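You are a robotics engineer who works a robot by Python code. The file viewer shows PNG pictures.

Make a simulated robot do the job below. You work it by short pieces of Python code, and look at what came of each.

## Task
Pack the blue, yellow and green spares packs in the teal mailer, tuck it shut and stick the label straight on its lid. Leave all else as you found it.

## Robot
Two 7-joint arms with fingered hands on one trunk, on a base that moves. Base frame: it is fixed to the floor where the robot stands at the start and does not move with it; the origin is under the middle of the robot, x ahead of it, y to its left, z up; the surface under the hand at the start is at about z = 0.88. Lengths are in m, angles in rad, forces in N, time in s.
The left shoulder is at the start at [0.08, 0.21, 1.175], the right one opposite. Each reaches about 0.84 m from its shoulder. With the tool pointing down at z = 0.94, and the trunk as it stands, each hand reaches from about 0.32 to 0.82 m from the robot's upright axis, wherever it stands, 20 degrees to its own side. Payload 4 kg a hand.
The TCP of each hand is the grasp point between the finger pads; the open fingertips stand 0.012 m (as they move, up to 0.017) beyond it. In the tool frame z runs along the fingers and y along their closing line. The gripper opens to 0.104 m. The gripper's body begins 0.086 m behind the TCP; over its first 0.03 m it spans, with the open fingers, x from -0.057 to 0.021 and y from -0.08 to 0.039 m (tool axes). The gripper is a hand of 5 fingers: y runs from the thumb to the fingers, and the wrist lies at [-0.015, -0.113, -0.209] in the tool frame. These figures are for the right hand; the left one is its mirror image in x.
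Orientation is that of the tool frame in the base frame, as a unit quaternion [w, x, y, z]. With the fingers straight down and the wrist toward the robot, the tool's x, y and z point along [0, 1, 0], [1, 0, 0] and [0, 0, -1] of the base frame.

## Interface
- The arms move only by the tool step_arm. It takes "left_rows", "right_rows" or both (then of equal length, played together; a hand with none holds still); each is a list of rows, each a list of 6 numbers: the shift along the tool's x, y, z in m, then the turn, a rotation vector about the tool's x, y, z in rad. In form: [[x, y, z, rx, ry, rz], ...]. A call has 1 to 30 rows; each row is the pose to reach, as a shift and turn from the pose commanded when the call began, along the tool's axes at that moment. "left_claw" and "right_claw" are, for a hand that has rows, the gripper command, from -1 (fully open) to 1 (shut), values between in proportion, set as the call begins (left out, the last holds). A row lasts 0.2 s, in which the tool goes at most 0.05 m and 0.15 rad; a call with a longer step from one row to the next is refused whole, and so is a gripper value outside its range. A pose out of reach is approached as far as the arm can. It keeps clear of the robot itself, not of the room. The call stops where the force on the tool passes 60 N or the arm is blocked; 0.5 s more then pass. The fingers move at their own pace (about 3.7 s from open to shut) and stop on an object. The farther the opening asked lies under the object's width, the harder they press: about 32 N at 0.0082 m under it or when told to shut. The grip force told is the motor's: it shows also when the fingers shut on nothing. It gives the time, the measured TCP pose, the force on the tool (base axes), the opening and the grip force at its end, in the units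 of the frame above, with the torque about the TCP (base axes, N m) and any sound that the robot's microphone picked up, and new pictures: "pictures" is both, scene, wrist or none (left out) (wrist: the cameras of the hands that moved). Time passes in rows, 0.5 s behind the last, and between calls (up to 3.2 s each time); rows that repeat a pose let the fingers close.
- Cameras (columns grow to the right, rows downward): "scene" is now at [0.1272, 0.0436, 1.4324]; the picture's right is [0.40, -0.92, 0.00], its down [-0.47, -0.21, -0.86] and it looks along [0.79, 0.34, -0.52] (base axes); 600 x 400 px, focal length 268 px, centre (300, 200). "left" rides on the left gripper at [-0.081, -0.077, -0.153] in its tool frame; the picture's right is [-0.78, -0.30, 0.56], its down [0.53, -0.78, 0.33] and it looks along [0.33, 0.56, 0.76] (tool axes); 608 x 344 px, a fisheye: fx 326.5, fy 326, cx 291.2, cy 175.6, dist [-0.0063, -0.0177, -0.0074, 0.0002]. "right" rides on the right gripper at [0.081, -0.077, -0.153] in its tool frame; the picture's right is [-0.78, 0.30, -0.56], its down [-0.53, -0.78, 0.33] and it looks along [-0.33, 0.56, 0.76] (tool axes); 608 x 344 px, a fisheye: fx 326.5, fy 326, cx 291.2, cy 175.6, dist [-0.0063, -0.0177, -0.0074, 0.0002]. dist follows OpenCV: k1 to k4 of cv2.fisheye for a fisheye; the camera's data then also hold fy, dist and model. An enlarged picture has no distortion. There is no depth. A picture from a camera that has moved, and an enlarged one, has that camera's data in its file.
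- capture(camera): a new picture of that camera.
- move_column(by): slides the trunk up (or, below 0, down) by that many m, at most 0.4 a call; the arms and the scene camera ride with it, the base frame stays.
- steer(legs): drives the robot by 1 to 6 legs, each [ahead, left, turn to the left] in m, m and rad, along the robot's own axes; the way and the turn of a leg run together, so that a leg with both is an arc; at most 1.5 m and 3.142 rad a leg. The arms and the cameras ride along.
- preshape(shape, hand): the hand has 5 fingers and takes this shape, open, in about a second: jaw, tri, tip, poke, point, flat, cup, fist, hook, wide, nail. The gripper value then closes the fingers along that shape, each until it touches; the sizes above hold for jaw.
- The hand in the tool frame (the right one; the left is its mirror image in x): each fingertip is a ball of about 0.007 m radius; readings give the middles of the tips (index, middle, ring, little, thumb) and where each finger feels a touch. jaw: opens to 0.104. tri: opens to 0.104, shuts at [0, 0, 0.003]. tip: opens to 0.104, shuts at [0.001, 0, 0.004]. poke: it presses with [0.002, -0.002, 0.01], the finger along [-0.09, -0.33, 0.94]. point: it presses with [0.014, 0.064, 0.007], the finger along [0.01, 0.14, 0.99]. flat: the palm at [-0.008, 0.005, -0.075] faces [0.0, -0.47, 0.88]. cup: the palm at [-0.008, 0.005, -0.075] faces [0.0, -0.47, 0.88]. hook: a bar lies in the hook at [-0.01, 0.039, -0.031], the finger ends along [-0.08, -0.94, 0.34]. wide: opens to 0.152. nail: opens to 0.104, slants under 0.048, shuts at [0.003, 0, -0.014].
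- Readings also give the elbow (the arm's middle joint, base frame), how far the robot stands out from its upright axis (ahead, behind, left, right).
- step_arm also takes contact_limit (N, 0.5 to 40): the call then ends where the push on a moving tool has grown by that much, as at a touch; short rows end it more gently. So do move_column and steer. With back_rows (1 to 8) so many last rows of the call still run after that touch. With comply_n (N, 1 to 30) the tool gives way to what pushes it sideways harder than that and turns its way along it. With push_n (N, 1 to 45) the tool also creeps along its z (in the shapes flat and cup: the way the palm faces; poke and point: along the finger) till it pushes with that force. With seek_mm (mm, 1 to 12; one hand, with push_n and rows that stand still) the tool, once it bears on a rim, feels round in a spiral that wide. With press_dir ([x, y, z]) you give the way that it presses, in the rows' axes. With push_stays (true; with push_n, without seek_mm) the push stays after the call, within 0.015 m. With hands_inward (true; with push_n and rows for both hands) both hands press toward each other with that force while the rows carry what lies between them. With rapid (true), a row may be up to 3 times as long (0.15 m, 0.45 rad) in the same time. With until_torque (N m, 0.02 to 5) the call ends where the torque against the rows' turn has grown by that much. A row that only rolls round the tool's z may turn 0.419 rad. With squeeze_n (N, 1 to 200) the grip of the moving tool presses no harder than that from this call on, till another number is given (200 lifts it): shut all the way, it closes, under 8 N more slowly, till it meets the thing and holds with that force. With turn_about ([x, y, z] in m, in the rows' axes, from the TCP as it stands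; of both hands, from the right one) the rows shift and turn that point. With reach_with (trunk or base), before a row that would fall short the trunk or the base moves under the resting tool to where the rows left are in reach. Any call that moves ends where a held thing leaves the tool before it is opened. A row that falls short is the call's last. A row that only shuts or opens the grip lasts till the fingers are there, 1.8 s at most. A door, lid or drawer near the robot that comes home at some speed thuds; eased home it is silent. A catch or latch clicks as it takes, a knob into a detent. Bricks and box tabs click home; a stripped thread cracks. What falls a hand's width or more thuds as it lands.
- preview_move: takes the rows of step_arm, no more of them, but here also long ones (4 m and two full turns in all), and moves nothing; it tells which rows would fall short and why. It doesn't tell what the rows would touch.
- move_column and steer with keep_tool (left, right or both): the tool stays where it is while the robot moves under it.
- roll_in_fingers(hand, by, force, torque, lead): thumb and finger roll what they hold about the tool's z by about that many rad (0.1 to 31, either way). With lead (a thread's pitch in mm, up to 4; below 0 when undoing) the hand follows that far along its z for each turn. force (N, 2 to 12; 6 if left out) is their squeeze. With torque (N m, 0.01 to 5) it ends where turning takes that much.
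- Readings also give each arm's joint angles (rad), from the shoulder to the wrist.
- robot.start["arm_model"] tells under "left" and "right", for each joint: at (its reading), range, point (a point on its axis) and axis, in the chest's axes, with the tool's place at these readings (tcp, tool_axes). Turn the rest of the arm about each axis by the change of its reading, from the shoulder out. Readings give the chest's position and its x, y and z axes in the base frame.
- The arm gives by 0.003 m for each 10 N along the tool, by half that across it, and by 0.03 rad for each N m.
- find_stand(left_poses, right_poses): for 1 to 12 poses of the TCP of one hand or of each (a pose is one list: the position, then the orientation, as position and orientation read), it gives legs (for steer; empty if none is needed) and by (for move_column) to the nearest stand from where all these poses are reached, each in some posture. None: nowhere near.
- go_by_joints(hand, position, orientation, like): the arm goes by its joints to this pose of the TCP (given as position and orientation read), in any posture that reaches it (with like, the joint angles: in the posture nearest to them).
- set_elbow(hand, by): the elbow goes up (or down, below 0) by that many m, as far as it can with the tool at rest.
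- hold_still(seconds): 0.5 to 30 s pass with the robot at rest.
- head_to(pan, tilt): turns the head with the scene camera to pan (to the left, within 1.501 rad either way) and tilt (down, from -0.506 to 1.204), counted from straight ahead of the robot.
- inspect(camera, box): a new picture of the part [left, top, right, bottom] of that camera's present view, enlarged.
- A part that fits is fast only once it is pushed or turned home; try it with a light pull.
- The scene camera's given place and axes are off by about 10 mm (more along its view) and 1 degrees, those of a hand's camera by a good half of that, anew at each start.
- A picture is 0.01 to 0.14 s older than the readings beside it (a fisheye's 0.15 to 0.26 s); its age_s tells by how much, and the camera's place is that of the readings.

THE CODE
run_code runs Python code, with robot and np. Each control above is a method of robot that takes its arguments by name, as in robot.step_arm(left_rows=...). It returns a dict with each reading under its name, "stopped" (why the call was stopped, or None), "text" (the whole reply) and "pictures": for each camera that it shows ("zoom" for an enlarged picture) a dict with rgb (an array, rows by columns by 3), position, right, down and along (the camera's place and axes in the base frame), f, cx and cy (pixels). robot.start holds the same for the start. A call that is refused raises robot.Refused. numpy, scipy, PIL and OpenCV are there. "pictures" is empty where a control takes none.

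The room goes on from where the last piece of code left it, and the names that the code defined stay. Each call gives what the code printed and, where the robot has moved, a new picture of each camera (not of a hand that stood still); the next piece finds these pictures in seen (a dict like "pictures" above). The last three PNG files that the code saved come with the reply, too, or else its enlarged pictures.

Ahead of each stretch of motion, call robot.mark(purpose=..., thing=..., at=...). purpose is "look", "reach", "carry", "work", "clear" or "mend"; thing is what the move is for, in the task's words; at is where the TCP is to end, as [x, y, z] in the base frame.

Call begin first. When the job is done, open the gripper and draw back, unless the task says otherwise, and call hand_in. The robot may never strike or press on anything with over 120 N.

Request:
begin()

```text
The code runs in /workdir/runs/start0.
t: 0.0
left_position: [0.3043, 0.3761, 0.9966]
left_orientation: [0.0, 0.707, 0.707, -0.002]
left_ft_force: [0.9, 1.0, 0.4]
left_wrist_torque: [-0.02, -0.06, -0.01]
left_gripper_width: 0.1037
left_finger_force: 0.0
left_shape: jaw
left_fingertips: [[-0.0058, 0.0587, 0.0024], [0.0111, 0.0594, 0.0045], [0.0275, 0.0605, -0.0004], [0.0428, 0.0573, -0.019], [-0.0001, -0.0593, 0.0023]]
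left_joint angles: [-1.122, -1.101, 1.997, 2.288, 1.374, -1.541, 0.103]
left_elbow: [-0.0494, 0.4375, 1.0316]
right_position: [0.6, 0.0598, 1.0805]
right_orientation: [0.0, 0.707, 0.707, 0.0]
right_ft_force: [0.5, -0.7, 0.8]
right_wrist_torque: [0.01, 0.03, -0.03]
right_gripper_width: 0.1036
right_finger_force: 0.0
right_shape: jaw
right_fingertips: [[0.0057, 0.0588, 0.0034], [-0.0118, 0.059, 0.0036], [-0.0275, 0.0588, 0.0], [-0.0431, 0.0577, -0.0184], [-0.0002, -0.0591, 0.002]]
right_joint angles: [-0.607, 1.258, 0.086, 1.103, -0.414, -1.763, 0.353]
right_elbow: [0.3061, -0.0499, 1.0647]
trunk travel left (down, up): [-0.55, 0.29]
robot x, y, heading: [-0.0027, 0.0033, 0.002]
stands out: [0.675, 0.27, 0.509, 0.298]
chest position: [0.0015, 0.0021, 1.1751]
chest axes: [[1.0, 0.0, -0.0019], [0.0, 1.0, -0.0017], [0.0019, 0.0017, 1.0]]
head pan, tilt: [0.412, 0.539]
at 0 s; pictures: scene, right, left
```

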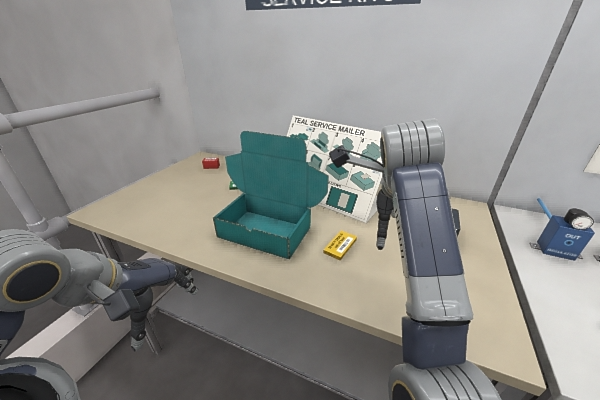

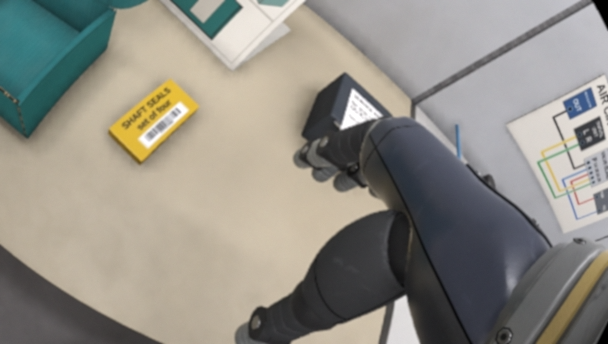

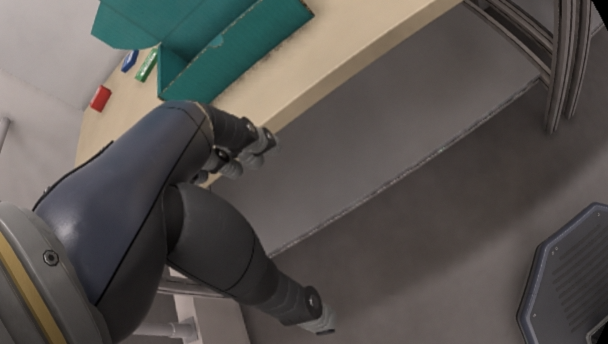

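```python
from PIL import Image
import cv2
print(robot.start.keys())
for k,v in robot.start['pictures'].items():
    print(k,{a:(b if a!='rgb' else b.shape) for a,b in v.items()})
print(robot.start['arm_model'])
def zoom(cam,box,name):
    r=robot.inspect(camera=cam,box=box)
    p=r['pictures']['zoom']
    Image.fromarray(p['rgb']).save(name)
    return p
z1=zoom('scene',[275,105,395,230],'z1.png')
z2=zoom('scene',[190,120,370,270],'z2.png')
z3=zoom('left',[60,0,200,130],'z3.png')
print({a:(b if a!='rgb' else b.shape) for a,b in z1.items()})
```

```text
dict_keys(['stopped', 'text', 't', 'left_position', 'left_orientation', 'left_ft_force', 'left_wrist_torque', 'left_gripper_width', 'left_finger_force', 'left_shape', 'left_fingertips', 'left_joint angles', 'left_elbow', 'right_position', 'right_orientation', 'right_ft_force', 'right_wrist_torque', 'right_gripper_width', 'right_finger_force', 'right_shape', 'right_fingertips', 'right_joint angles', 'right_elbow', 'trunk travel left (down, up)', 'robot x, y, heading', 'stands out', 'chest position', 'chest axes', 'head pan, tilt', 'pictures', 'arm_model'])
scene {'position': array([0.1272, 0.0436, 1.4324]), 'right': array([ 4.000e-01, -9.165e-01,  8.000e-04]), 'down': array([-0.4722, -0.2068, -0.8569]), 'along': array([ 0.7855,  0.3424, -0.5155]), 'f': 267.7, 'cx': 300.0, 'cy': 200.0, 'age_s': 0.043, 'rgb': (400, 600, 3)}
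right {'position': array([0.5222, 0.1405, 1.2319]), 'right': array([ 0.2962, -0.7754,  0.5578]), 'down': array([-0.7774, -0.535 , -0.3308]), 'along': array([ 0.555 , -0.3356, -0.7612]), 'f': 326.5, 'cx': 291.2, 'cy': 175.6, 'fy': 326.0, 'dist': array([-0.0063, -0.0177, -0.0074,  0.0002]), 'model': 'fisheye', 'age_s': 0.229, 'rgb': (344, 608, 3)}
left {'position': array([0.2282, 0.295 , 1.1488]), 'right': array([-0.2949, -0.7767, -0.5565]), 'down': array([-0.7775,  0.5336, -0.3326]), 'along': array([ 0.5553,  0.3346, -0.7613]), 'f': 326.5, 'cx': 291.2, 'cy': 175.6, 'fy': 326.0, 'dist': array([-0.0063, -0.0177, -0.0074,  0.0002]), 'model': 'fisheye', 'age_s': 0.179, 'rgb': (344, 608, 3)}
{'left': {'at': [-1.12172, -1.10183, 1.99701, 2.28848, 1.37375, -1.54095, 0.10367], 'range': [[-1.8675, 1.8675], [-1.15192, 2.16421], [-2.56563, 2.56563], [0.03491, 2.56563], [-2.86234, 2.86234], [-2.00713, 2.00713], [-3.00197, 3.00197]], 'point': [[0.0776, 0.2079, 0.0706], [0.0777, 0.208, 0.0006], [0.043, 0.2804, -0.04], [-0.053, 0.4381, -0.1423], [0.0209, 0.4085, -0.085], [0.1863, 0.3871, 0.0326], [0.2285, 0.3872, -0.0232]], 'axis': [[-0.0019, -0.0017, 1.0], [-0.9008, -0.4342, -0.0025], [0.3864, -0.8043, 0.4514], [0.5527, -0.1899, -0.8114], [-0.8103, 0.1048, -0.5765], [-0.0825, -0.9945, -0.0648], [-0.604, -0.0018, 0.797]], 'slides': [False, False, False, False, False, False, False], 'tcp': [0.3003, 0.3726, -0.1763], 'tool_axes': [[0.0, 1.0, 0.0023], [1.0, 0.0, 0.0027], [0.0027, 0.0023, -1.0]]}, 'right': {'at': [-0.60668, 1.25768, 0.08465, 1.10375, -0.41294, -1.76313, 0.35221], 'range': [[-1.8675, 1.8675], [-1.15192, 2.16421], [-2.56563, 2.56563], [0.03491, 2.56563], [-2.86234, 2.86234], [-2.00713, 2.00713], [-3.00197, 3.00197]], 'point': [[0.0776, -0.2121, 0.0699], [0.0777, -0.212, -0.0001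], [0.1481, -0.1631, -0.0276], [0.3064, -0.0511, -0.1108], [0.3545, -0.0275, -0.0287], [0.4808, 0.0413, 0.1161], [0.5231, 0.0414, 0.0603]], 'axis': [[0.0019, 0.0017, -1.0], [0.5702, -0.8215, -0.0003], [0.7822, 0.543, -0.3056], [0.5469, -0.8333, -0.0808], [0.6188, 0.3373, 0.7094], [0.2747, -0.939, 0.2069], [0.6041, 0.0011, -0.7969]], 'slides': [False, False, False, False, False, False, False], 'tcp': [0.5948, 0.0566, -0.0928], 'tool_axes': [[0.0002, 1.0, 0.0015], [1.0, -0.0002, 0.0029], [0.0029, 0.0015, -1.0]]}}
{'position': array([0.1272, 0.0436, 1.4324]), 'right': array([ 4.000e-01, -9.165e-01,  8.000e-04]), 'down': array([-0.4722, -0.2068, -0.8569]), 'along': array([ 0.7855,  0.3424, -0.5155]), 'f': 856.7, 'cx': 188.0, 'cy': 304.0, 'age_s': 0.043, 'rgb': (400, 600, 3)}
at 0 s; pictures: z1.png, z2.png, z3.png
```

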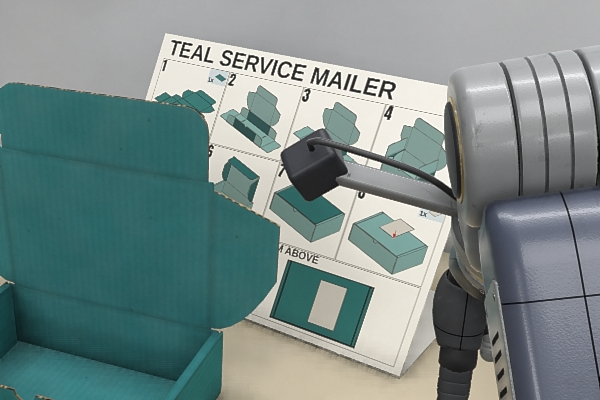

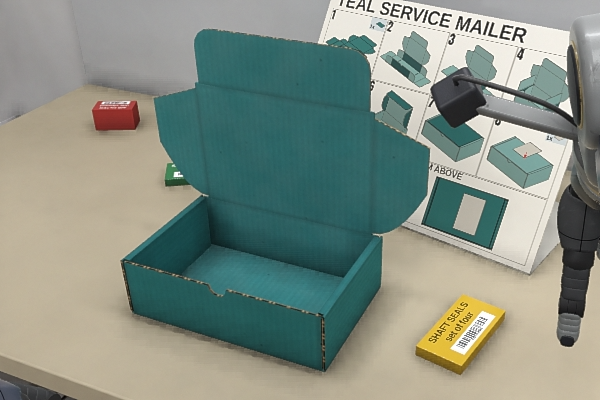

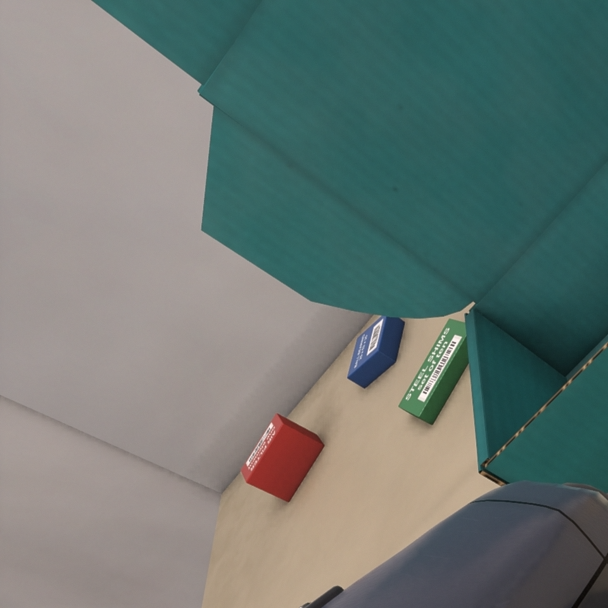

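```python
z1=zoom('scene',[285,120,360,170],'z1.png')
z2=zoom('scene',[305,150,385,222],'z2.png')
z3=zoom('right',[270,50,420,200],'z3.png')
```

```text
at 0 s; pictures: z1.png, z2.png, z3.png
```

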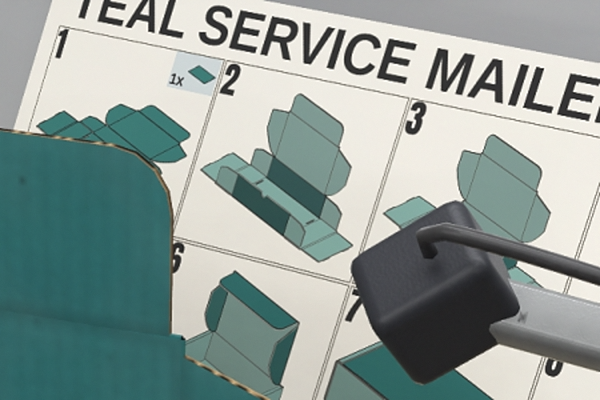

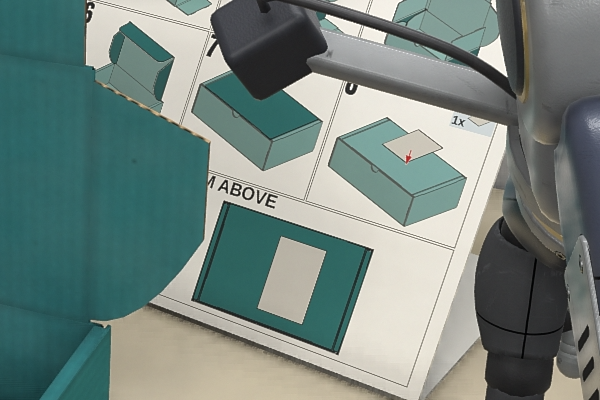

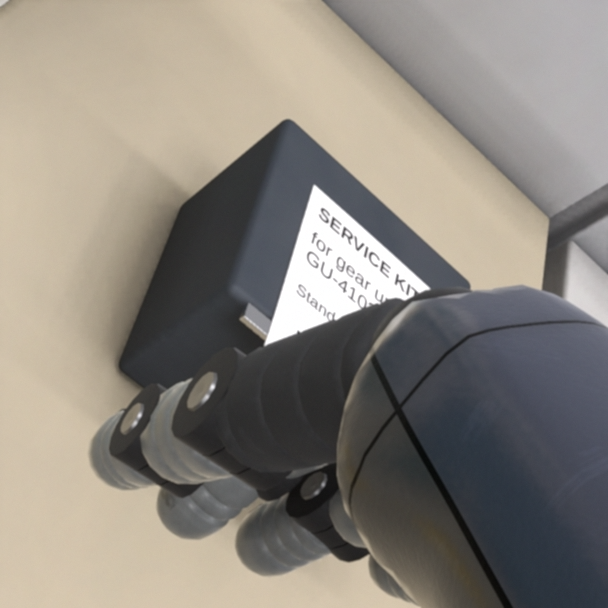

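```python
za=zoom('scene',[205,185,325,265],'z1.png')
zb=zoom('scene',[215,125,335,215],'z2.png')
zc=zoom('right',[0,0,220,180],'z3.png')
for z in (za,zb,zc): print({a:(b if a!='rgb' else b.shape) for a,b in z.items()})
```

```text
{'position': array([0.1272, 0.0436, 1.4324]), 'right': array([ 4.000e-01, -9.165e-01,  8.000e-04]), 'down': array([-0.4722, -0.2068, -0.8569]), 'along': array([ 0.7855,  0.3424, -0.5155]), 'f': 1338.6, 'cx': 475.0, 'cy': 75.0, 'age_s': 0.043, 'rgb': (400, 600, 3)}
{'position': array([0.1272, 0.0436, 1.4324]), 'right': array([ 4.000e-01, -9.165e-01,  8.000e-04]), 'down': array([-0.4722, -0.2068, -0.8569]), 'along': array([ 0.7855,  0.3424, -0.5155]), 'f': 1189.9, 'cx': 411.1, 'cy': 333.3, 'age_s': 0.043, 'rgb': (400, 600, 3)}
{'position': array([0.5222, 0.1405, 1.2319]), 'right': array([ 0.2962, -0.7754,  0.5578]), 'down': array([-0.7774, -0.535 , -0.3308]), 'along': array([ 0.555 , -0.3356, -0.7612]), 'f': 427.8, 'cx': 702.6, 'cy': 511.9, 'age_s': 0.229, 'rgb': (608, 608, 3)}
at 0 s; pictures: z1.png, z2.png, z3.png
```

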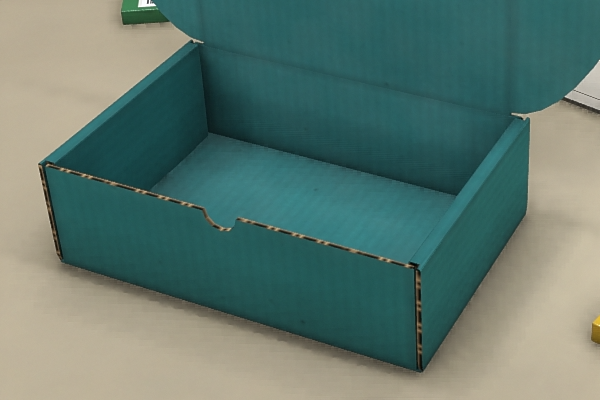

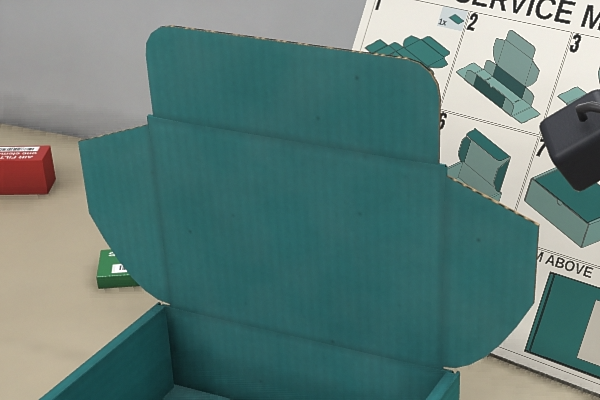

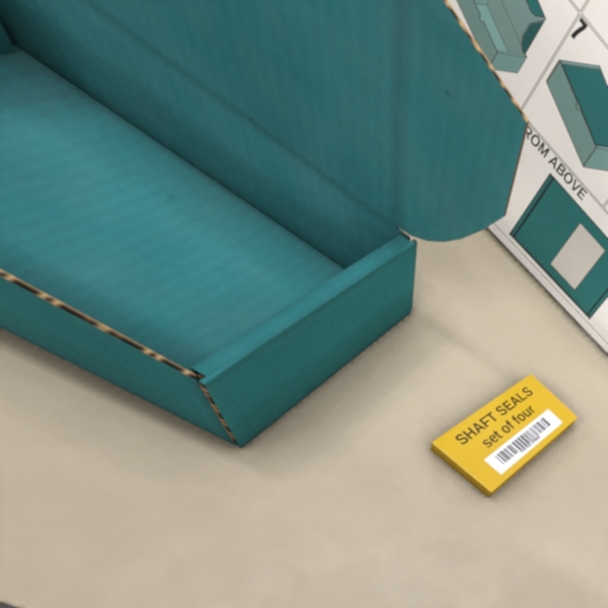

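```python
from scipy.spatial.transform import Rotation as Rot
np.set_printoptions(precision=4,suppress=True,linewidth=160)
def ray(p,u,v):
    if p.get('model')=='fisheye':
        K=np.array([[p['f'],0,p['cx']],[0,p['fy'],p['cy']],[0,0,1]])
        x,y=cv2.fisheye.undistortPoints(np.array([[[u,v]]],float),K,np.array(p['dist'],float))[0,0]
    else:
        x=(u-p['cx'])/p['f'];y=(v-p['cy'])/p.get('fy',p['f'])
    d=p['right']*x+p['down']*y+p['along']
    return np.array(p['position']),d/np.linalg.norm(d)
def onz(p,u,v,z):
    o,d=ray(p,u,v);return o+d*(z-o[2])/d[2]
def tri(*obs):
    A=np.zeros((3,3));b=np.zeros(3);R=[]
    for p,u,v in obs:
        o,d=ray(p,u,v);M=np.eye(3)-np.outer(d,d);A+=M;b+=M@o;R.append((o,M))
    X=np.linalg.solve(A,b)
    return X,[round(float(np.linalg.norm(M@(X-o))),4) for o,M in R]
def proj(p,X):
    X=np.atleast_2d(X)-p['position']
    c=np.stack([X@p['right'],X@p['down'],X@p['along']],1)
    if p.get('model')=='fisheye':
        K=np.array([[p['f'],0,p['cx']],[0,p['fy'],p['cy']],[0,0,1]])
        return cv2.fisheye.distortPoints((c[:,:2]/c[:,2:])[None],K,np.array(p['dist'],float))[0]
    return np.stack([p['cx']+p['f']*c[:,0]/c[:,2],p['cy']+p.get('fy',p['f'])*c[:,1]/c[:,2]],1)
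print('FR bottom',tri((za,421,372),(zc,240,447)))
print('FR top',tri((za,419,266),(zc,202,378)))
print('BR top',tri((za,529,119),(zc,416,240)))
print('BR bottom',tri((za,527,213),(zc,411,312)))
print('inner BL bottom',tri((za,209,132),(zc,14,49)))
for n,(u,v) in dict(FRb=(421,372),BRb=(527,213),FLb=(60,262),inBL=(209,132)).items(): print(n,onz(za,u,v,0.88))
for n,(u,v) in dict(FRb=(240,447),BRb=(411,312),inBL=(14,49)).items(): print(n,onz(zc,u,v,0.88))
zl=zoom('left',[140,0,330,130],'z1.png')
zl2=zoom('left',[80,35,180,125],'z2.png')
zy=zoom('scene',[310,222,370,265],'z3.png')
```

```text
FR bottom (array([0.605 , 0.2806, 0.924 ]), [0.003, 0.003])
FR top (array([0.6043, 0.2786, 0.9963]), [0.0045, 0.0045])
BR top (array([0.7174, 0.2642, 1.022 ]), [0.0042, 0.0042])
BR bottom (array([0.7273, 0.2693, 0.95  ]), [0.0021, 0.0021])
inner BL bottom (array([0.7459, 0.5052, 0.9254]), [0.0091, 0.0091])
FRb [0.6475 0.3047 0.88  ]
BRb [0.8155 0.3048 0.88  ]
FLb [0.6449 0.5631 0.88  ]
inBL [0.8134 0.5596 0.88  ]
FRb [0.6166 0.2969 0.88  ]
BRb [0.7776 0.2984 0.88  ]
inBL [0.7709 0.5439 0.88  ]
at 0 s; pictures: z1.png, z2.png, z3.png
```

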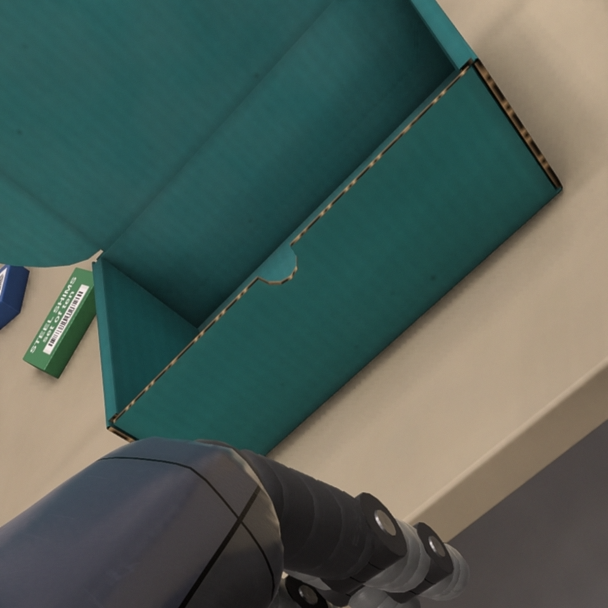

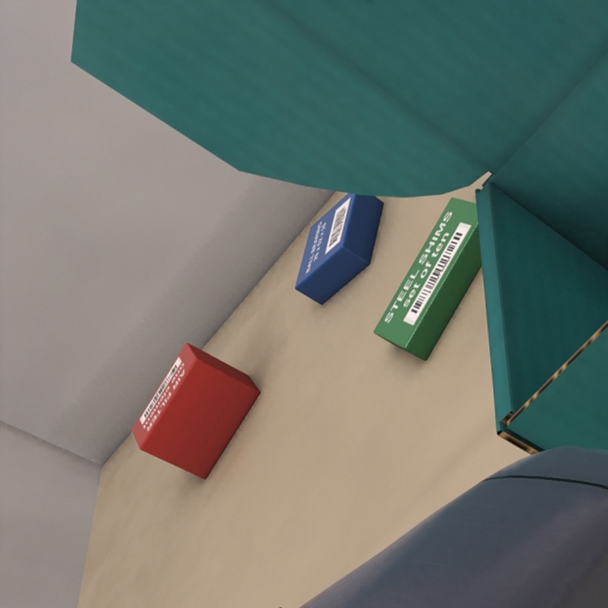

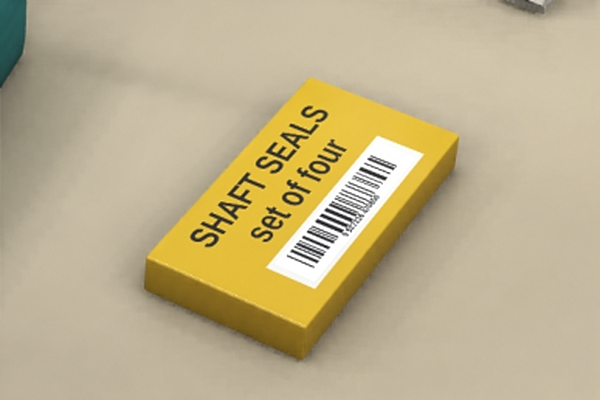

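```python
from PIL import ImageDraw
def Rq(q): return Rot.from_quat([q[1],q[2],q[3],q[0]]).as_matrix()
def qR(R):
    q=Rot.from_matrix(R).as_quat();return [q[3],q[0],q[1],q[2]]
def tips(s,h):
    return np.array(s[h+'_position'])+np.array(s[h+'_fingertips'])@Rq(s[h+'_orientation']).T
def overlay(p,pts,name,r=3,lines=None,scale=1):
    im=Image.fromarray(p['rgb']).convert('RGB')
    if scale!=1: im=im.resize((im.width*scale,im.height*scale),Image.LANCZOS)
    d=ImageDraw.Draw(im)
    if len(pts):
      for i,(u,v) in enumerate(proj(p,pts)*scale):
        d.ellipse([u-r,v-r,u+r,v+r],outline=(255,0,0));d.text((u+4,v),str(i),fill=(255,0,0))
    for L in (lines or []):
        q=proj(p,np.array(L))*scale;d.line([tuple(x) for x in q],fill=(255,0,255))
    im.save(name);return im
S0=robot.start
t1=zoom('scene',[350,205,425,255],'z1.png');overlay(t1,tips(S0,'right'),'z1.png')
t2=zoom('scene',[90,255,240,355],'z2.png');overlay(t2,tips(S0,'left'),'z2.png')
t3=zoom('right',[220,130,430,344],'z3.png');a=overlay(t3,tips(S0,'right'),'a.png')
t4=zoom('left',[160,110,390,344],'z3.png');b=overlay(t4,tips(S0,'left'),'a.png')
import os;os.remove('a.png')
Image.fromarray(np.hstack([np.array(a),np.array(b)])).save('z3.png')
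```

```text
at 0 s; pictures: z1.png, z2.png, z3.png
```

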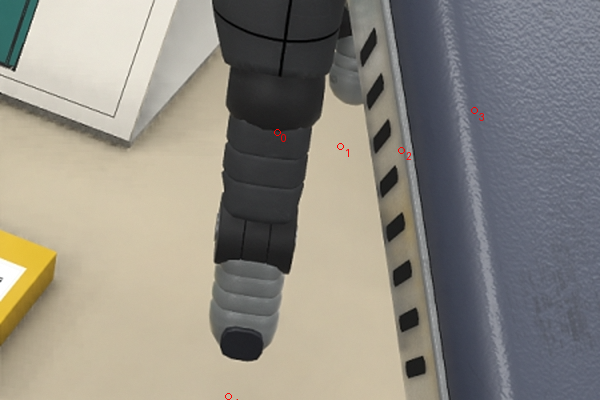

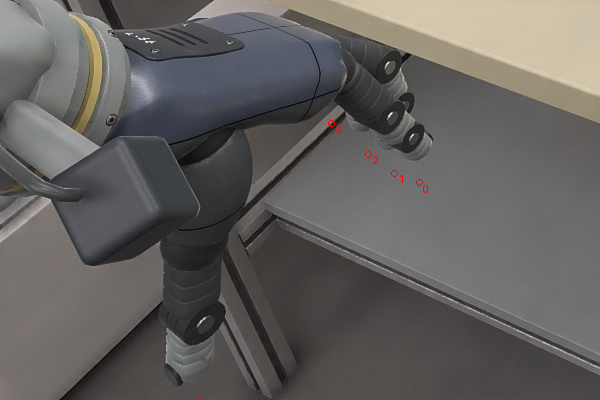

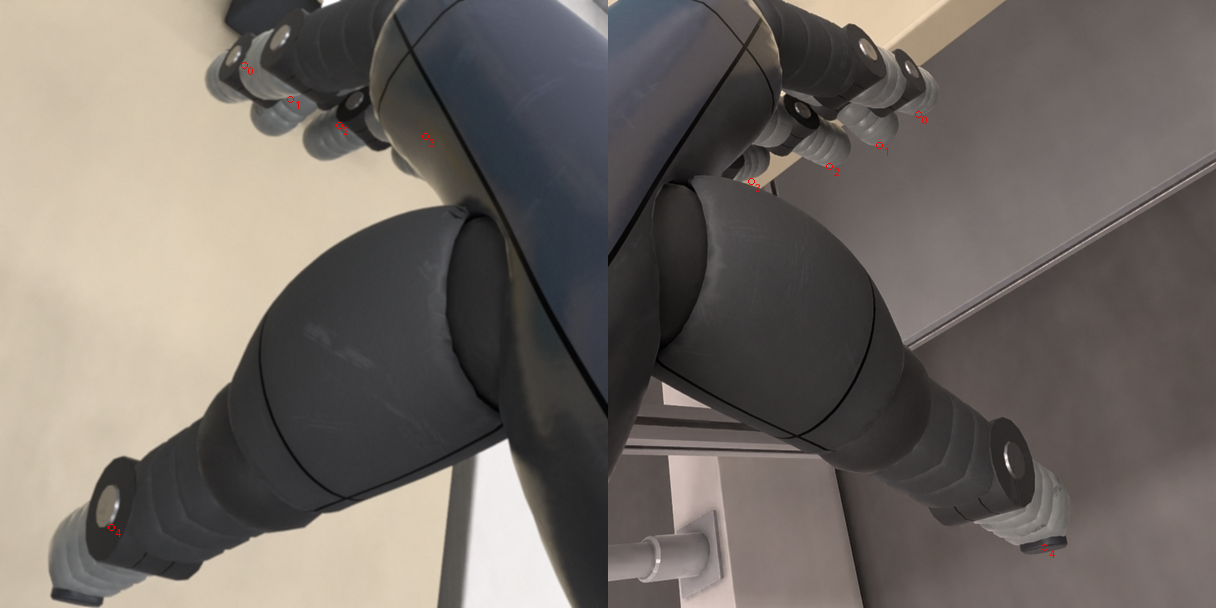

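```python
from scipy.optimize import least_squares
CAMS=['scene','left','right']
CAL={c:np.zeros(6) for c in CAMS}
def corr(p,c,e=None):
    e=CAL[c] if e is None else e
    R=np.stack([p['right'],p['down'],p['along']],1)
    R2=R@Rot.from_rotvec(e[3:]).as_matrix()
    q=dict(p);q['position']=p['position']+R@e[:3];q['right'],q['down'],q['along']=R2.T
    return q
KN=[] # (cam,pic,X,uv,sigma_m)
OB=[] # (cam,pic,name,uv,sigma_px)
tr=tips(S0,'right');tl=tips(S0,'left')
KN+=[('scene',t1,tr[4],(243,333),.0015),('scene',t1,tr[1],(350,84),.0015),('scene',t2,tl[0],(417,146),.0015),('scene',t2,tl[4],(194,364),.0015)]
KN+=[('right',t3,tr[0],(227,80),.001),('right',t3,tr[1],(275,113),.001),('right',t3,tr[2],(327,136),.001),('right',t3,tr[4],(80,567),.002)]
KN+=[('left',t4,tl[0],(309,93),.001),('left',t4,tl[1],(269,124),.001),('left',t4,tl[2],(220,143),.001),('left',t4,tl[4],(432,517),.002)]
def add(c,p,d,s=2):
    for k,uv in d.items(): OB.append((c,p,k,uv,s))
add('scene',za,dict(FRb=(421,372),FRt=(420,267),BRt=(529,119),BRb=(527,213),FLb=(60,262),FLt=(39,164),BLt=(191,42),inBL=(209,132),nL=(203,207),nR=(238,219)))
add('right',zc,dict(FRb=(240,447),FRt=(203,380),BRt=(416,240),BRb=(411,312),inBL=(14,49),y0=(432,447),y1=(529,374),y2=(577,417),y3=(490,492)))
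add('left',zl,dict(FRb=(562,188),FRt=(479,59),FLt=(107,428),BLt=(93,262),nL=(258,278),nR=(291,243)))
add('scene',zy,dict(y0=(147,257),y1=(308,77),y2=(460,136),y3=(303,328)),3)
def BA(extra=None,verbose=True):
    names=sorted({o[2] for o in OB})
    X0=[]
    for n in names:
        ob=[(corr(p,c),*uv) for c,p,k,uv,s in OB if k==n]
        X0.append(tri(*ob)[0] if len(ob)>1 else onz(*ob[0],0.88))
    x0=np.concatenate([CAL[c] for c in CAMS]+X0)
    def f(x):
        E={c:x[6*i:6*i+6] for i,c in enumerate(CAMS)};P={n:x[18+3*i:21+3*i] for i,n in enumerate(names)}
        r=[];cache={}
        def cp(c,p):
            if id(p) not in cache: cache[id(p)]=corr(p,c,E[c])
            return cache[id(p)]
        for c in CAMS:
            k=1 if c=='scene' else .6
            r+=list(E[c]/(k*np.array([.008,.008,.014,.014,.014,.014])))
        for c,p,X,uv,s in KN:
            q=cp(c,p);r+=list((proj(q,X)[0]-uv)/p['f']*((X-q['position'])@q['along'])/s)
        for c,p,k,uv,s in OB:
            r+=list((proj(cp(c,p),P[k])[0]-uv)/s)
        if extra: r+=list(extra(P))
        return np.array(r)
    sol=least_squares(f,x0,loss='soft_l1',f_scale=2)
    x=sol.x
    for i,c in enumerate(CAMS): CAL[c]=x[6*i:6*i+6].copy()
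    P={n:x[18+3*i:21+3*i] for i,n in enumerate(names)}
    if verbose:
        for c in CAMS: print(c,CAL[c])
        for n in names: print(n,P[n])
        print('rms',np.sqrt(np.mean(sol.fun**2)),'max',np.abs(sol.fun).max())
    return P
def ex(P):
    s=.001
    r=[(P['FRb'][2]-P[k][2])/s for k in('BRb','FLb')]+[(P['FRt'][2]-P[k][2])/s for k in('BRt','FLt','BLt')]+[(P['y0'][2]-P[k][2])/s for k in('y1','y2','y3')]
    for a in('FR','BR','FL'): r+=list((P[a+'t']-P[a+'b'])[:2]/.0015)
    r.append((P['FRb'][2]-.88)/.006)
    r.append((P['FLt']-P['FRt'])@(P['BRt']-P['FRt'])/.25/.001)
    return r
P=BA(ex)
```

```text
scene [-0.0005  0.0148  0.0065 -0.0064 -0.0009 -0.0037]
left [ 0.0005  0.0051 -0.0009 -0.0065  0.0006 -0.0057]
right [ 0.004  -0.0039  0.0048 -0.0001  0.0034  0.0018]
BLt [0.7816 0.5448 0.9531]
BRb [0.7868 0.295  0.8786]
BRt [0.7869 0.2953 0.9527]
FLb [0.6213 0.5439 0.8784]
FLt [0.6215 0.5444 0.9527]
FRb [0.6252 0.294  0.8787]
FRt [0.6254 0.2934 0.9529]
inBL [0.7763 0.5349 0.884 ]
nL [0.6257 0.4312 0.9516]
nR [0.6231 0.4065 0.9535]
y0 [0.6853 0.2132 0.8943]
y1 [0.7932 0.1942 0.8944]
y2 [0.7836 0.1397 0.8942]
y3 [0.6759 0.1612 0.8942]
rms 0.425602671364628 max 1.846874136540644
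at 0 s; pictures: none, as the robot has not moved
```

```python
TZ=0.8786
L2=corr(zl2,'left');ZB=corr(zb,'scene');ZC=corr(zc,'right')
print('green bottom near',onz(L2,427,360,TZ),onz(L2,392,342,TZ))
print('green scene bottom',onz(ZB,98,289,TZ),onz(ZB,139,285,TZ))
print('green top',tri((L2,407,349),(ZB,96,277)),tri((L2,374,331),(ZB,101,251)))
for h in (.016,.02,.025):
    print(h,[onz(L2,*uv,TZ+h) for uv in [(407,349),(374,331),(452,198),(478,205)]])
print('blue bottom',onz(L2,322,304,TZ),onz(L2,369,263,TZ),onz(L2,383,203,TZ))
for h in (.02,.025,.03):
    print(h,[onz(L2,*uv,TZ+h) for uv in [(295,288),(345,247),(357,194),(311,228)]])
print('red',onz(L2,206,479,TZ),onz(L2,261,393,TZ),onz(ZB,48,194,TZ))
print('flapL tip front',tri((L2,71,61),(ZB,79,140)),'rear',tri((L2,240,171),(ZB,89,213)),'hingeL',tri((L2,491,173),(ZB,170,303)))
print('flapR tip front',tri((ZC,527,122),(ZB,539,224)),'rear',tri((ZC,503,217),(ZB,534,304)),'hingeR',tri((ZC,402,230),(ZB,444,367)))
L3=corr(zoom('left',[60,0,200,130],'z1.png'),'left')
print('lid corner L',tri((L3,198,91),(ZB,148,115)))
SC=corr(S0['pictures']['scene'],'scene');RC=corr(S0['pictures']['right'],'right');LC=corr(S0['pictures']['left'],'left')
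print('table',[onz(SC,*uv,TZ) for uv in [(67,215),(200,152),(490,205),(547,390)]])
print('card',onz(SC,366,223,TZ),onz(RC,233,69,TZ),onz(RC,290,28,TZ),onz(RC,165,5,TZ))
zd=zoom('right',[270,50,420,200],'z2.png');ZD=corr(zd,'right')
print('disp',onz(ZD,120,368,TZ),onz(ZD,180,210,TZ))
ze=zoom('scene',[420,180,510,260],'z3.png')
zf=zoom('scene',[200,0,450,100],'z1.png')
```

```text
green bottom near [0.8864 0.6916 0.8786] [0.9369 0.7236 0.8786]
green scene bottom [0.8866 0.6914 0.8786] [0.9083 0.6614 0.8786]
green top (array([0.8906, 0.6949, 0.8883]), [0.0002, 0.0002]) (array([0.9318, 0.7199, 0.8909]), [0.0007, 0.0007])
0.016 [array([0.8741, 0.6849, 0.8946]), array([0.9227, 0.7151, 0.8946]), array([0.9699, 0.6418, 0.8946]), array([0.9359, 0.6203, 0.8946])]
0.02 [array([0.8639, 0.6788, 0.8986]), array([0.9116, 0.7084, 0.8986]), array([0.9581, 0.6363, 0.8986]), array([0.9247, 0.6152, 0.8986])]
0.025 [array([0.851 , 0.6711, 0.9036]), array([0.8978, 0.7002, 0.9036]), array([0.9434, 0.6295, 0.9036]), array([0.9106, 0.6088, 0.9036])]
blue bottom [1.059  0.7996 0.8786] [1.0461 0.7477 0.8786] [1.0983 0.7332 0.8786]
0.02 [array([1.05  , 0.7944, 0.8986]), array([1.0319, 0.7397, 0.8986]), array([1.0783, 0.7284, 0.8986]), array([1.1017, 0.7799, 0.8986])]
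0.025 [array([1.0334, 0.7844, 0.9036]), array([1.0157, 0.7308, 0.9036]), array([1.0611, 0.7197, 0.9036]), array([1.0841, 0.7702, 0.9036])]
0.03 [array([1.0168, 0.7744, 0.9086]), array([0.9994, 0.7219, 0.9086]), array([1.0439, 0.7111, 0.9086]), array([1.0664, 0.7605, 0.9086])]
red [1.0035 0.9291 0.8786] [1.0336 0.8676 0.8786] [1.0361 0.8664 0.8786]
flapL tip front (array([0.7854, 0.6018, 1.0777]), [0.0001, 0.0001]) rear (array([0.7819, 0.5998, 1.0197]), [0.0, 0.0]) hingeL (array([0.7859, 0.537 , 0.9527]), [0.0003, 0.0003])
flapR tip front (array([0.7796, 0.2406, 1.0824]), [0.0012, 0.0012]) rear (array([0.7773, 0.24  , 1.0262]), [0.0005, 0.0005]) hingeR (array([0.7873, 0.306 , 0.9528]), [0.0013, 0.0013])
lid corner L (array([0.7828, 0.5349, 1.1088]), [0.0002, 0.0002])
table [array([0.5062, 1.103 , 0.8786]), array([1.1696, 1.0948, 0.8786]), array([ 1.1906, -0.2705,  0.8786]), array([ 0.5156, -0.2695,  0.8786])]
card [0.8868 0.132  0.8786] [0.8906 0.1332 0.8786] [1.0789 0.0937 0.8786] [0.9227 0.2883 0.8786]
disp [ 0.8619 -0.0124  0.8786] [ 0.9665 -0.0118  0.8786]
at 0 s; pictures: z2.png, z3.png, z1.png
```

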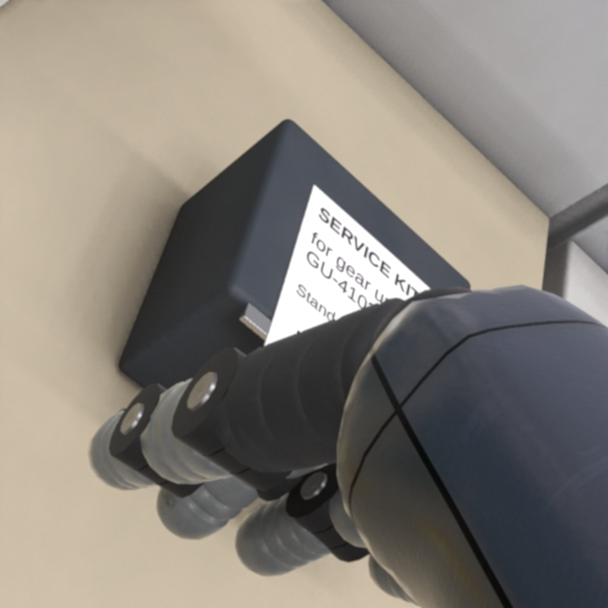

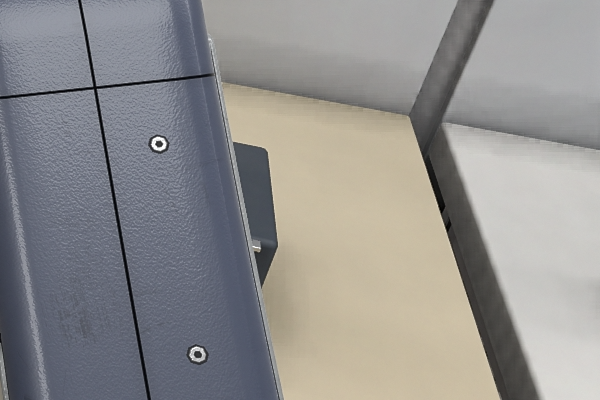

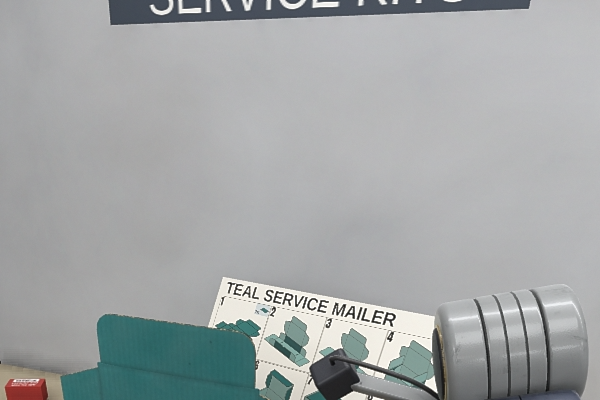

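```python
def xz(p,u,v):
    o,d=ray(p,u,v);return o[[0,2]],d[[0,2]]/np.linalg.norm(d[[0,2]])
def inter(a,b):
    t=np.linalg.solve(np.stack([a[1],-b[1]],1),b[0]-a[0]);return a[0]+a[1]*t[0]
print('shelf edge',inter(xz(LC,400,183),xz(SC,250,350)), 'table edge',inter(xz(LC,350,68),xz(SC,250,280)))
zg=zoom('left',[400,0,608,344],'z1.png')
zh=zoom('scene',[0,60,300,400],'z2.png')
for h in (.15,.2,.25,.3): print(h,[onz(LC,*uv,h) for uv in [(597,204),(537,247),(519,320)]])
def Rt(yaw=0,pitch=0,roll=0):
    # yaw: heading of tool y; pitch>0: fingers lean forward (along tool y); roll about horizontal heading
    R0=np.array([[0,1,0],[1,0,0],[0,0,-1.]]).T
    return Rot.from_euler('z',yaw,degrees=True).as_matrix()@Rot.from_euler('x',roll,degrees=True).as_matrix()@Rot.from_euler('y',-pitch,degrees=True).as_matrix()@R0
def pose(p,R): return [float(x) for x in list(p)+qR(R)]
for pit in (0,15,25):
    r=robot.find_stand(left_poses=[pose([1.078,.766,.89],Rt(-14,pit)),pose([.70,.45,.9],Rt(0))])
    print(r['text'])
```

```text
shelf edge [ 1.568  -1.8598] table edge [0.5641 0.8127]
0.15 [array([ 0.2392, -0.148 ,  0.15  ]), array([0.2545, 0.1012, 0.15  ]), array([0.0949, 0.2422, 0.15  ])]
0.2 [array([ 0.2384, -0.1257,  0.2   ]), array([0.2529, 0.111 , 0.2   ]), array([0.1013, 0.2449, 0.2   ])]
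0.25 [array([ 0.2377, -0.1034,  0.25  ]), array([0.2514, 0.1208, 0.25  ]), array([0.1078, 0.2477, 0.25  ])]
0.3 [array([ 0.2369, -0.0811,  0.3   ]), array([0.2498, 0.1306, 0.3   ]), array([0.1142, 0.2504, 0.3   ])]
legs: [[0.3, 0.525, 0.0], [0.0, 0.0, -0.524]]
by: 0.0
legs: [[0.3, 0.525, 0.0], [0.0, 0.0, -0.524]]
by: -0.1
legs: [[0.3, 0.525, 0.0], [0.0, 0.0, -0.524]]
by: 0.0
at 0 s; pictures: scene, z1.png, z2.png
```

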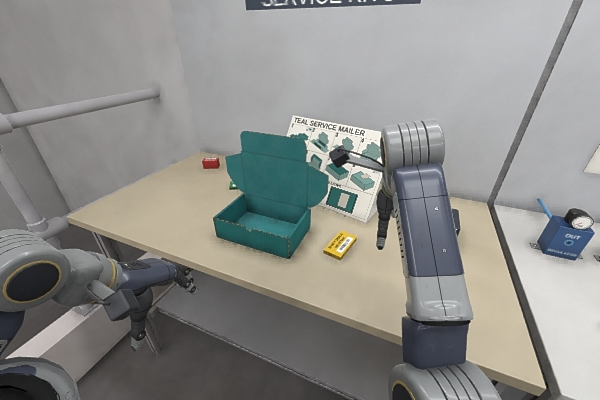

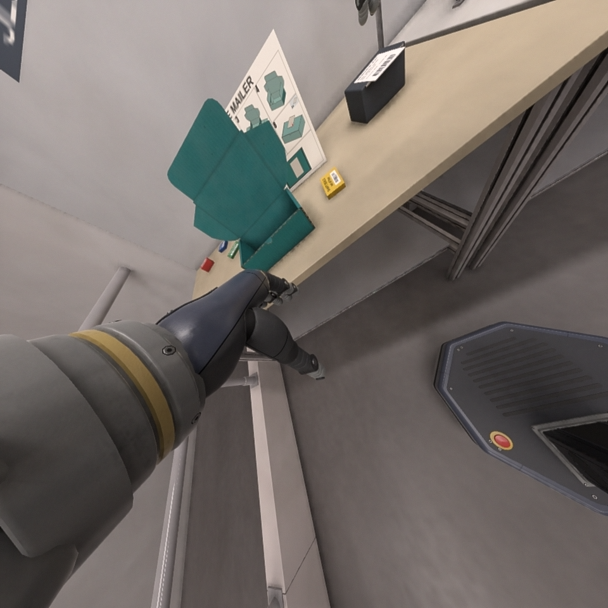

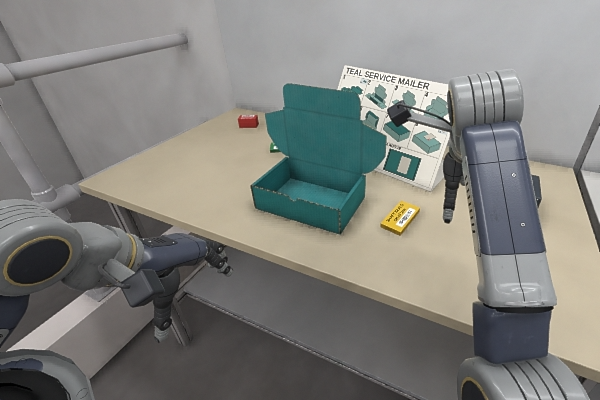

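```python
ZG=corr(zg,'left');ZH=corr(zh,'scene')
print('beam floor',onz(ZG,327,600,0),onz(ZG,285,380,0),onz(ZH,90,384,0),onz(ZH,150,335,0))
print('rail wall end',tri((ZG,124,270),(ZH,184,41)))
print('leg',onz(ZH,186,342,0),onz(ZG,453,281,0))
print('card top R',tri((ZG,274,29),(SC,382,131)))
print('lid top',tri((ZG,168,174),(ZB,148,33)),tri((ZG,212,98),(ZB,432,68)))
AM=S0['arm_model']
def fk(h,q):
    m=AM[h];R=np.eye(3);t=np.zeros(3);pts=[];ax=[]
    for i in range(7):
        p=np.array(m['point'][i]);a=np.array(m['axis'][i]);a=a/np.linalg.norm(a)
        pts.append(R@p+t);ax.append(R@a)
        Ri=Rot.from_rotvec(a*(q[i]-m['at'][i])).as_matrix()
        t=t+R@(p-Ri@p);R=R@Ri
    return R@np.array(m['tcp'])+t,R@np.array(m['tool_axes']).T,np.array(pts),np.array(ax)
def chest(s): return np.array(s['chest position']),np.array(s['chest axes']).T
for h in('left','right'):
    p,R,pts,ax=fk(h,S0[h+'_joint angles']);c,Rc=chest(S0)
    print(h,Rc@p+c,S0[h+'_position'],(pts-p)@R)
def rows_from(p0,R0,poses):
    return [[float(x) for x in list(R0.T@(np.array(p)-p0))+list(Rot.from_matrix(R0.T@R).as_rotvec())] for p,R in poses]
p0=np.array(S0['right_position']);R0=Rq(S0['right_orientation'])
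r=robot.preview_move(right_rows=rows_from(p0,R0,[([.7345,.177,.97],Rt(79)),([.7345,.177,.893],Rt(79))]))
print(r)
```

```text
beam floor [-0.618   1.2705  0.    ] [0.4453 1.2547 0.    ] [0.2708 1.2569 0.    ] [0.5073 1.2181 0.    ]
rail wall end (array([1.1516, 1.2988, 1.1613]), [0.0047, 0.0047])
leg [0.5502 1.042  0.    ] [ 0.5516 -0.207   0.    ]
card top R (array([0.9622, 0.1277, 1.1585]), [0.0169, 0.0169])
lid top (array([0.7647, 0.5105, 1.174 ]), [0.0031, 0.0031]) (array([0.7908, 0.3206, 1.1705]), [0.0001, 0.0001])
left [0.3016 0.3743 0.9975] [0.3043, 0.3761, 0.9966] [[-0.1644 -0.222  -0.2479]
 [-0.1644 -0.2221 -0.1779]
 [-0.0921 -0.2569 -0.1372]
 [ 0.0654 -0.3532 -0.0348]
 [ 0.036  -0.2792 -0.092 ]
 [ 0.015  -0.1134 -0.2092]
 [ 0.015  -0.0714 -0.1533]]
right [0.5962 0.0584 1.081 ] [0.6, 0.0598, 1.0805] [[-0.2691 -0.5165 -0.1646]
 [-0.2691 -0.5166 -0.0946]
 [-0.2201 -0.4463 -0.0668]
 [-0.108  -0.2884  0.0169]
 [-0.0842 -0.2401 -0.065 ]
 [-0.015  -0.1134 -0.2093]
 [-0.015  -0.0713 -0.1533]]
{'stopped': None, 'text': 'right hand would fall short: row 1, 2 (row 1: joint 4 at its end (1 is at the shoulder); short by 0.074 m and 0.489 rad; no clear posture reaches the last pose from here; it does with the base 0.2 m ahead and 0.0 to the left; with reach_with the robot looks for a place from which the rows are in reach)\nright fingertips at the last pose, as now bent (base frame): [[0.738, 0.234, 0.89], [0.754, 0.232, 0.889], [0.771, 0.229, 0.893], [0.785, 0.224, 0.912], [0.721, 0.118, 0.891]]', 'right hand would fall short': 'row 1, 2 (row 1: joint 4 at its end (1 is at the shoulder); short by 0.074 m and 0.489 rad; no clear posture reaches the last pose from here; it does with the base 0.2 m ahead and 0.0 to the left; with reach_with the robot looks for a place from which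 the rows are in reach)', 'right fingertips at the last pose, as now bent (base frame)': [[0.738, 0.234, 0.89], [0.754, 0.232, 0.889], [0.771, 0.229, 0.893], [0.785, 0.224, 0.912], [0.721, 0.118, 0.891]], 'pictures': {}}
at 0 s; pictures: scene
```

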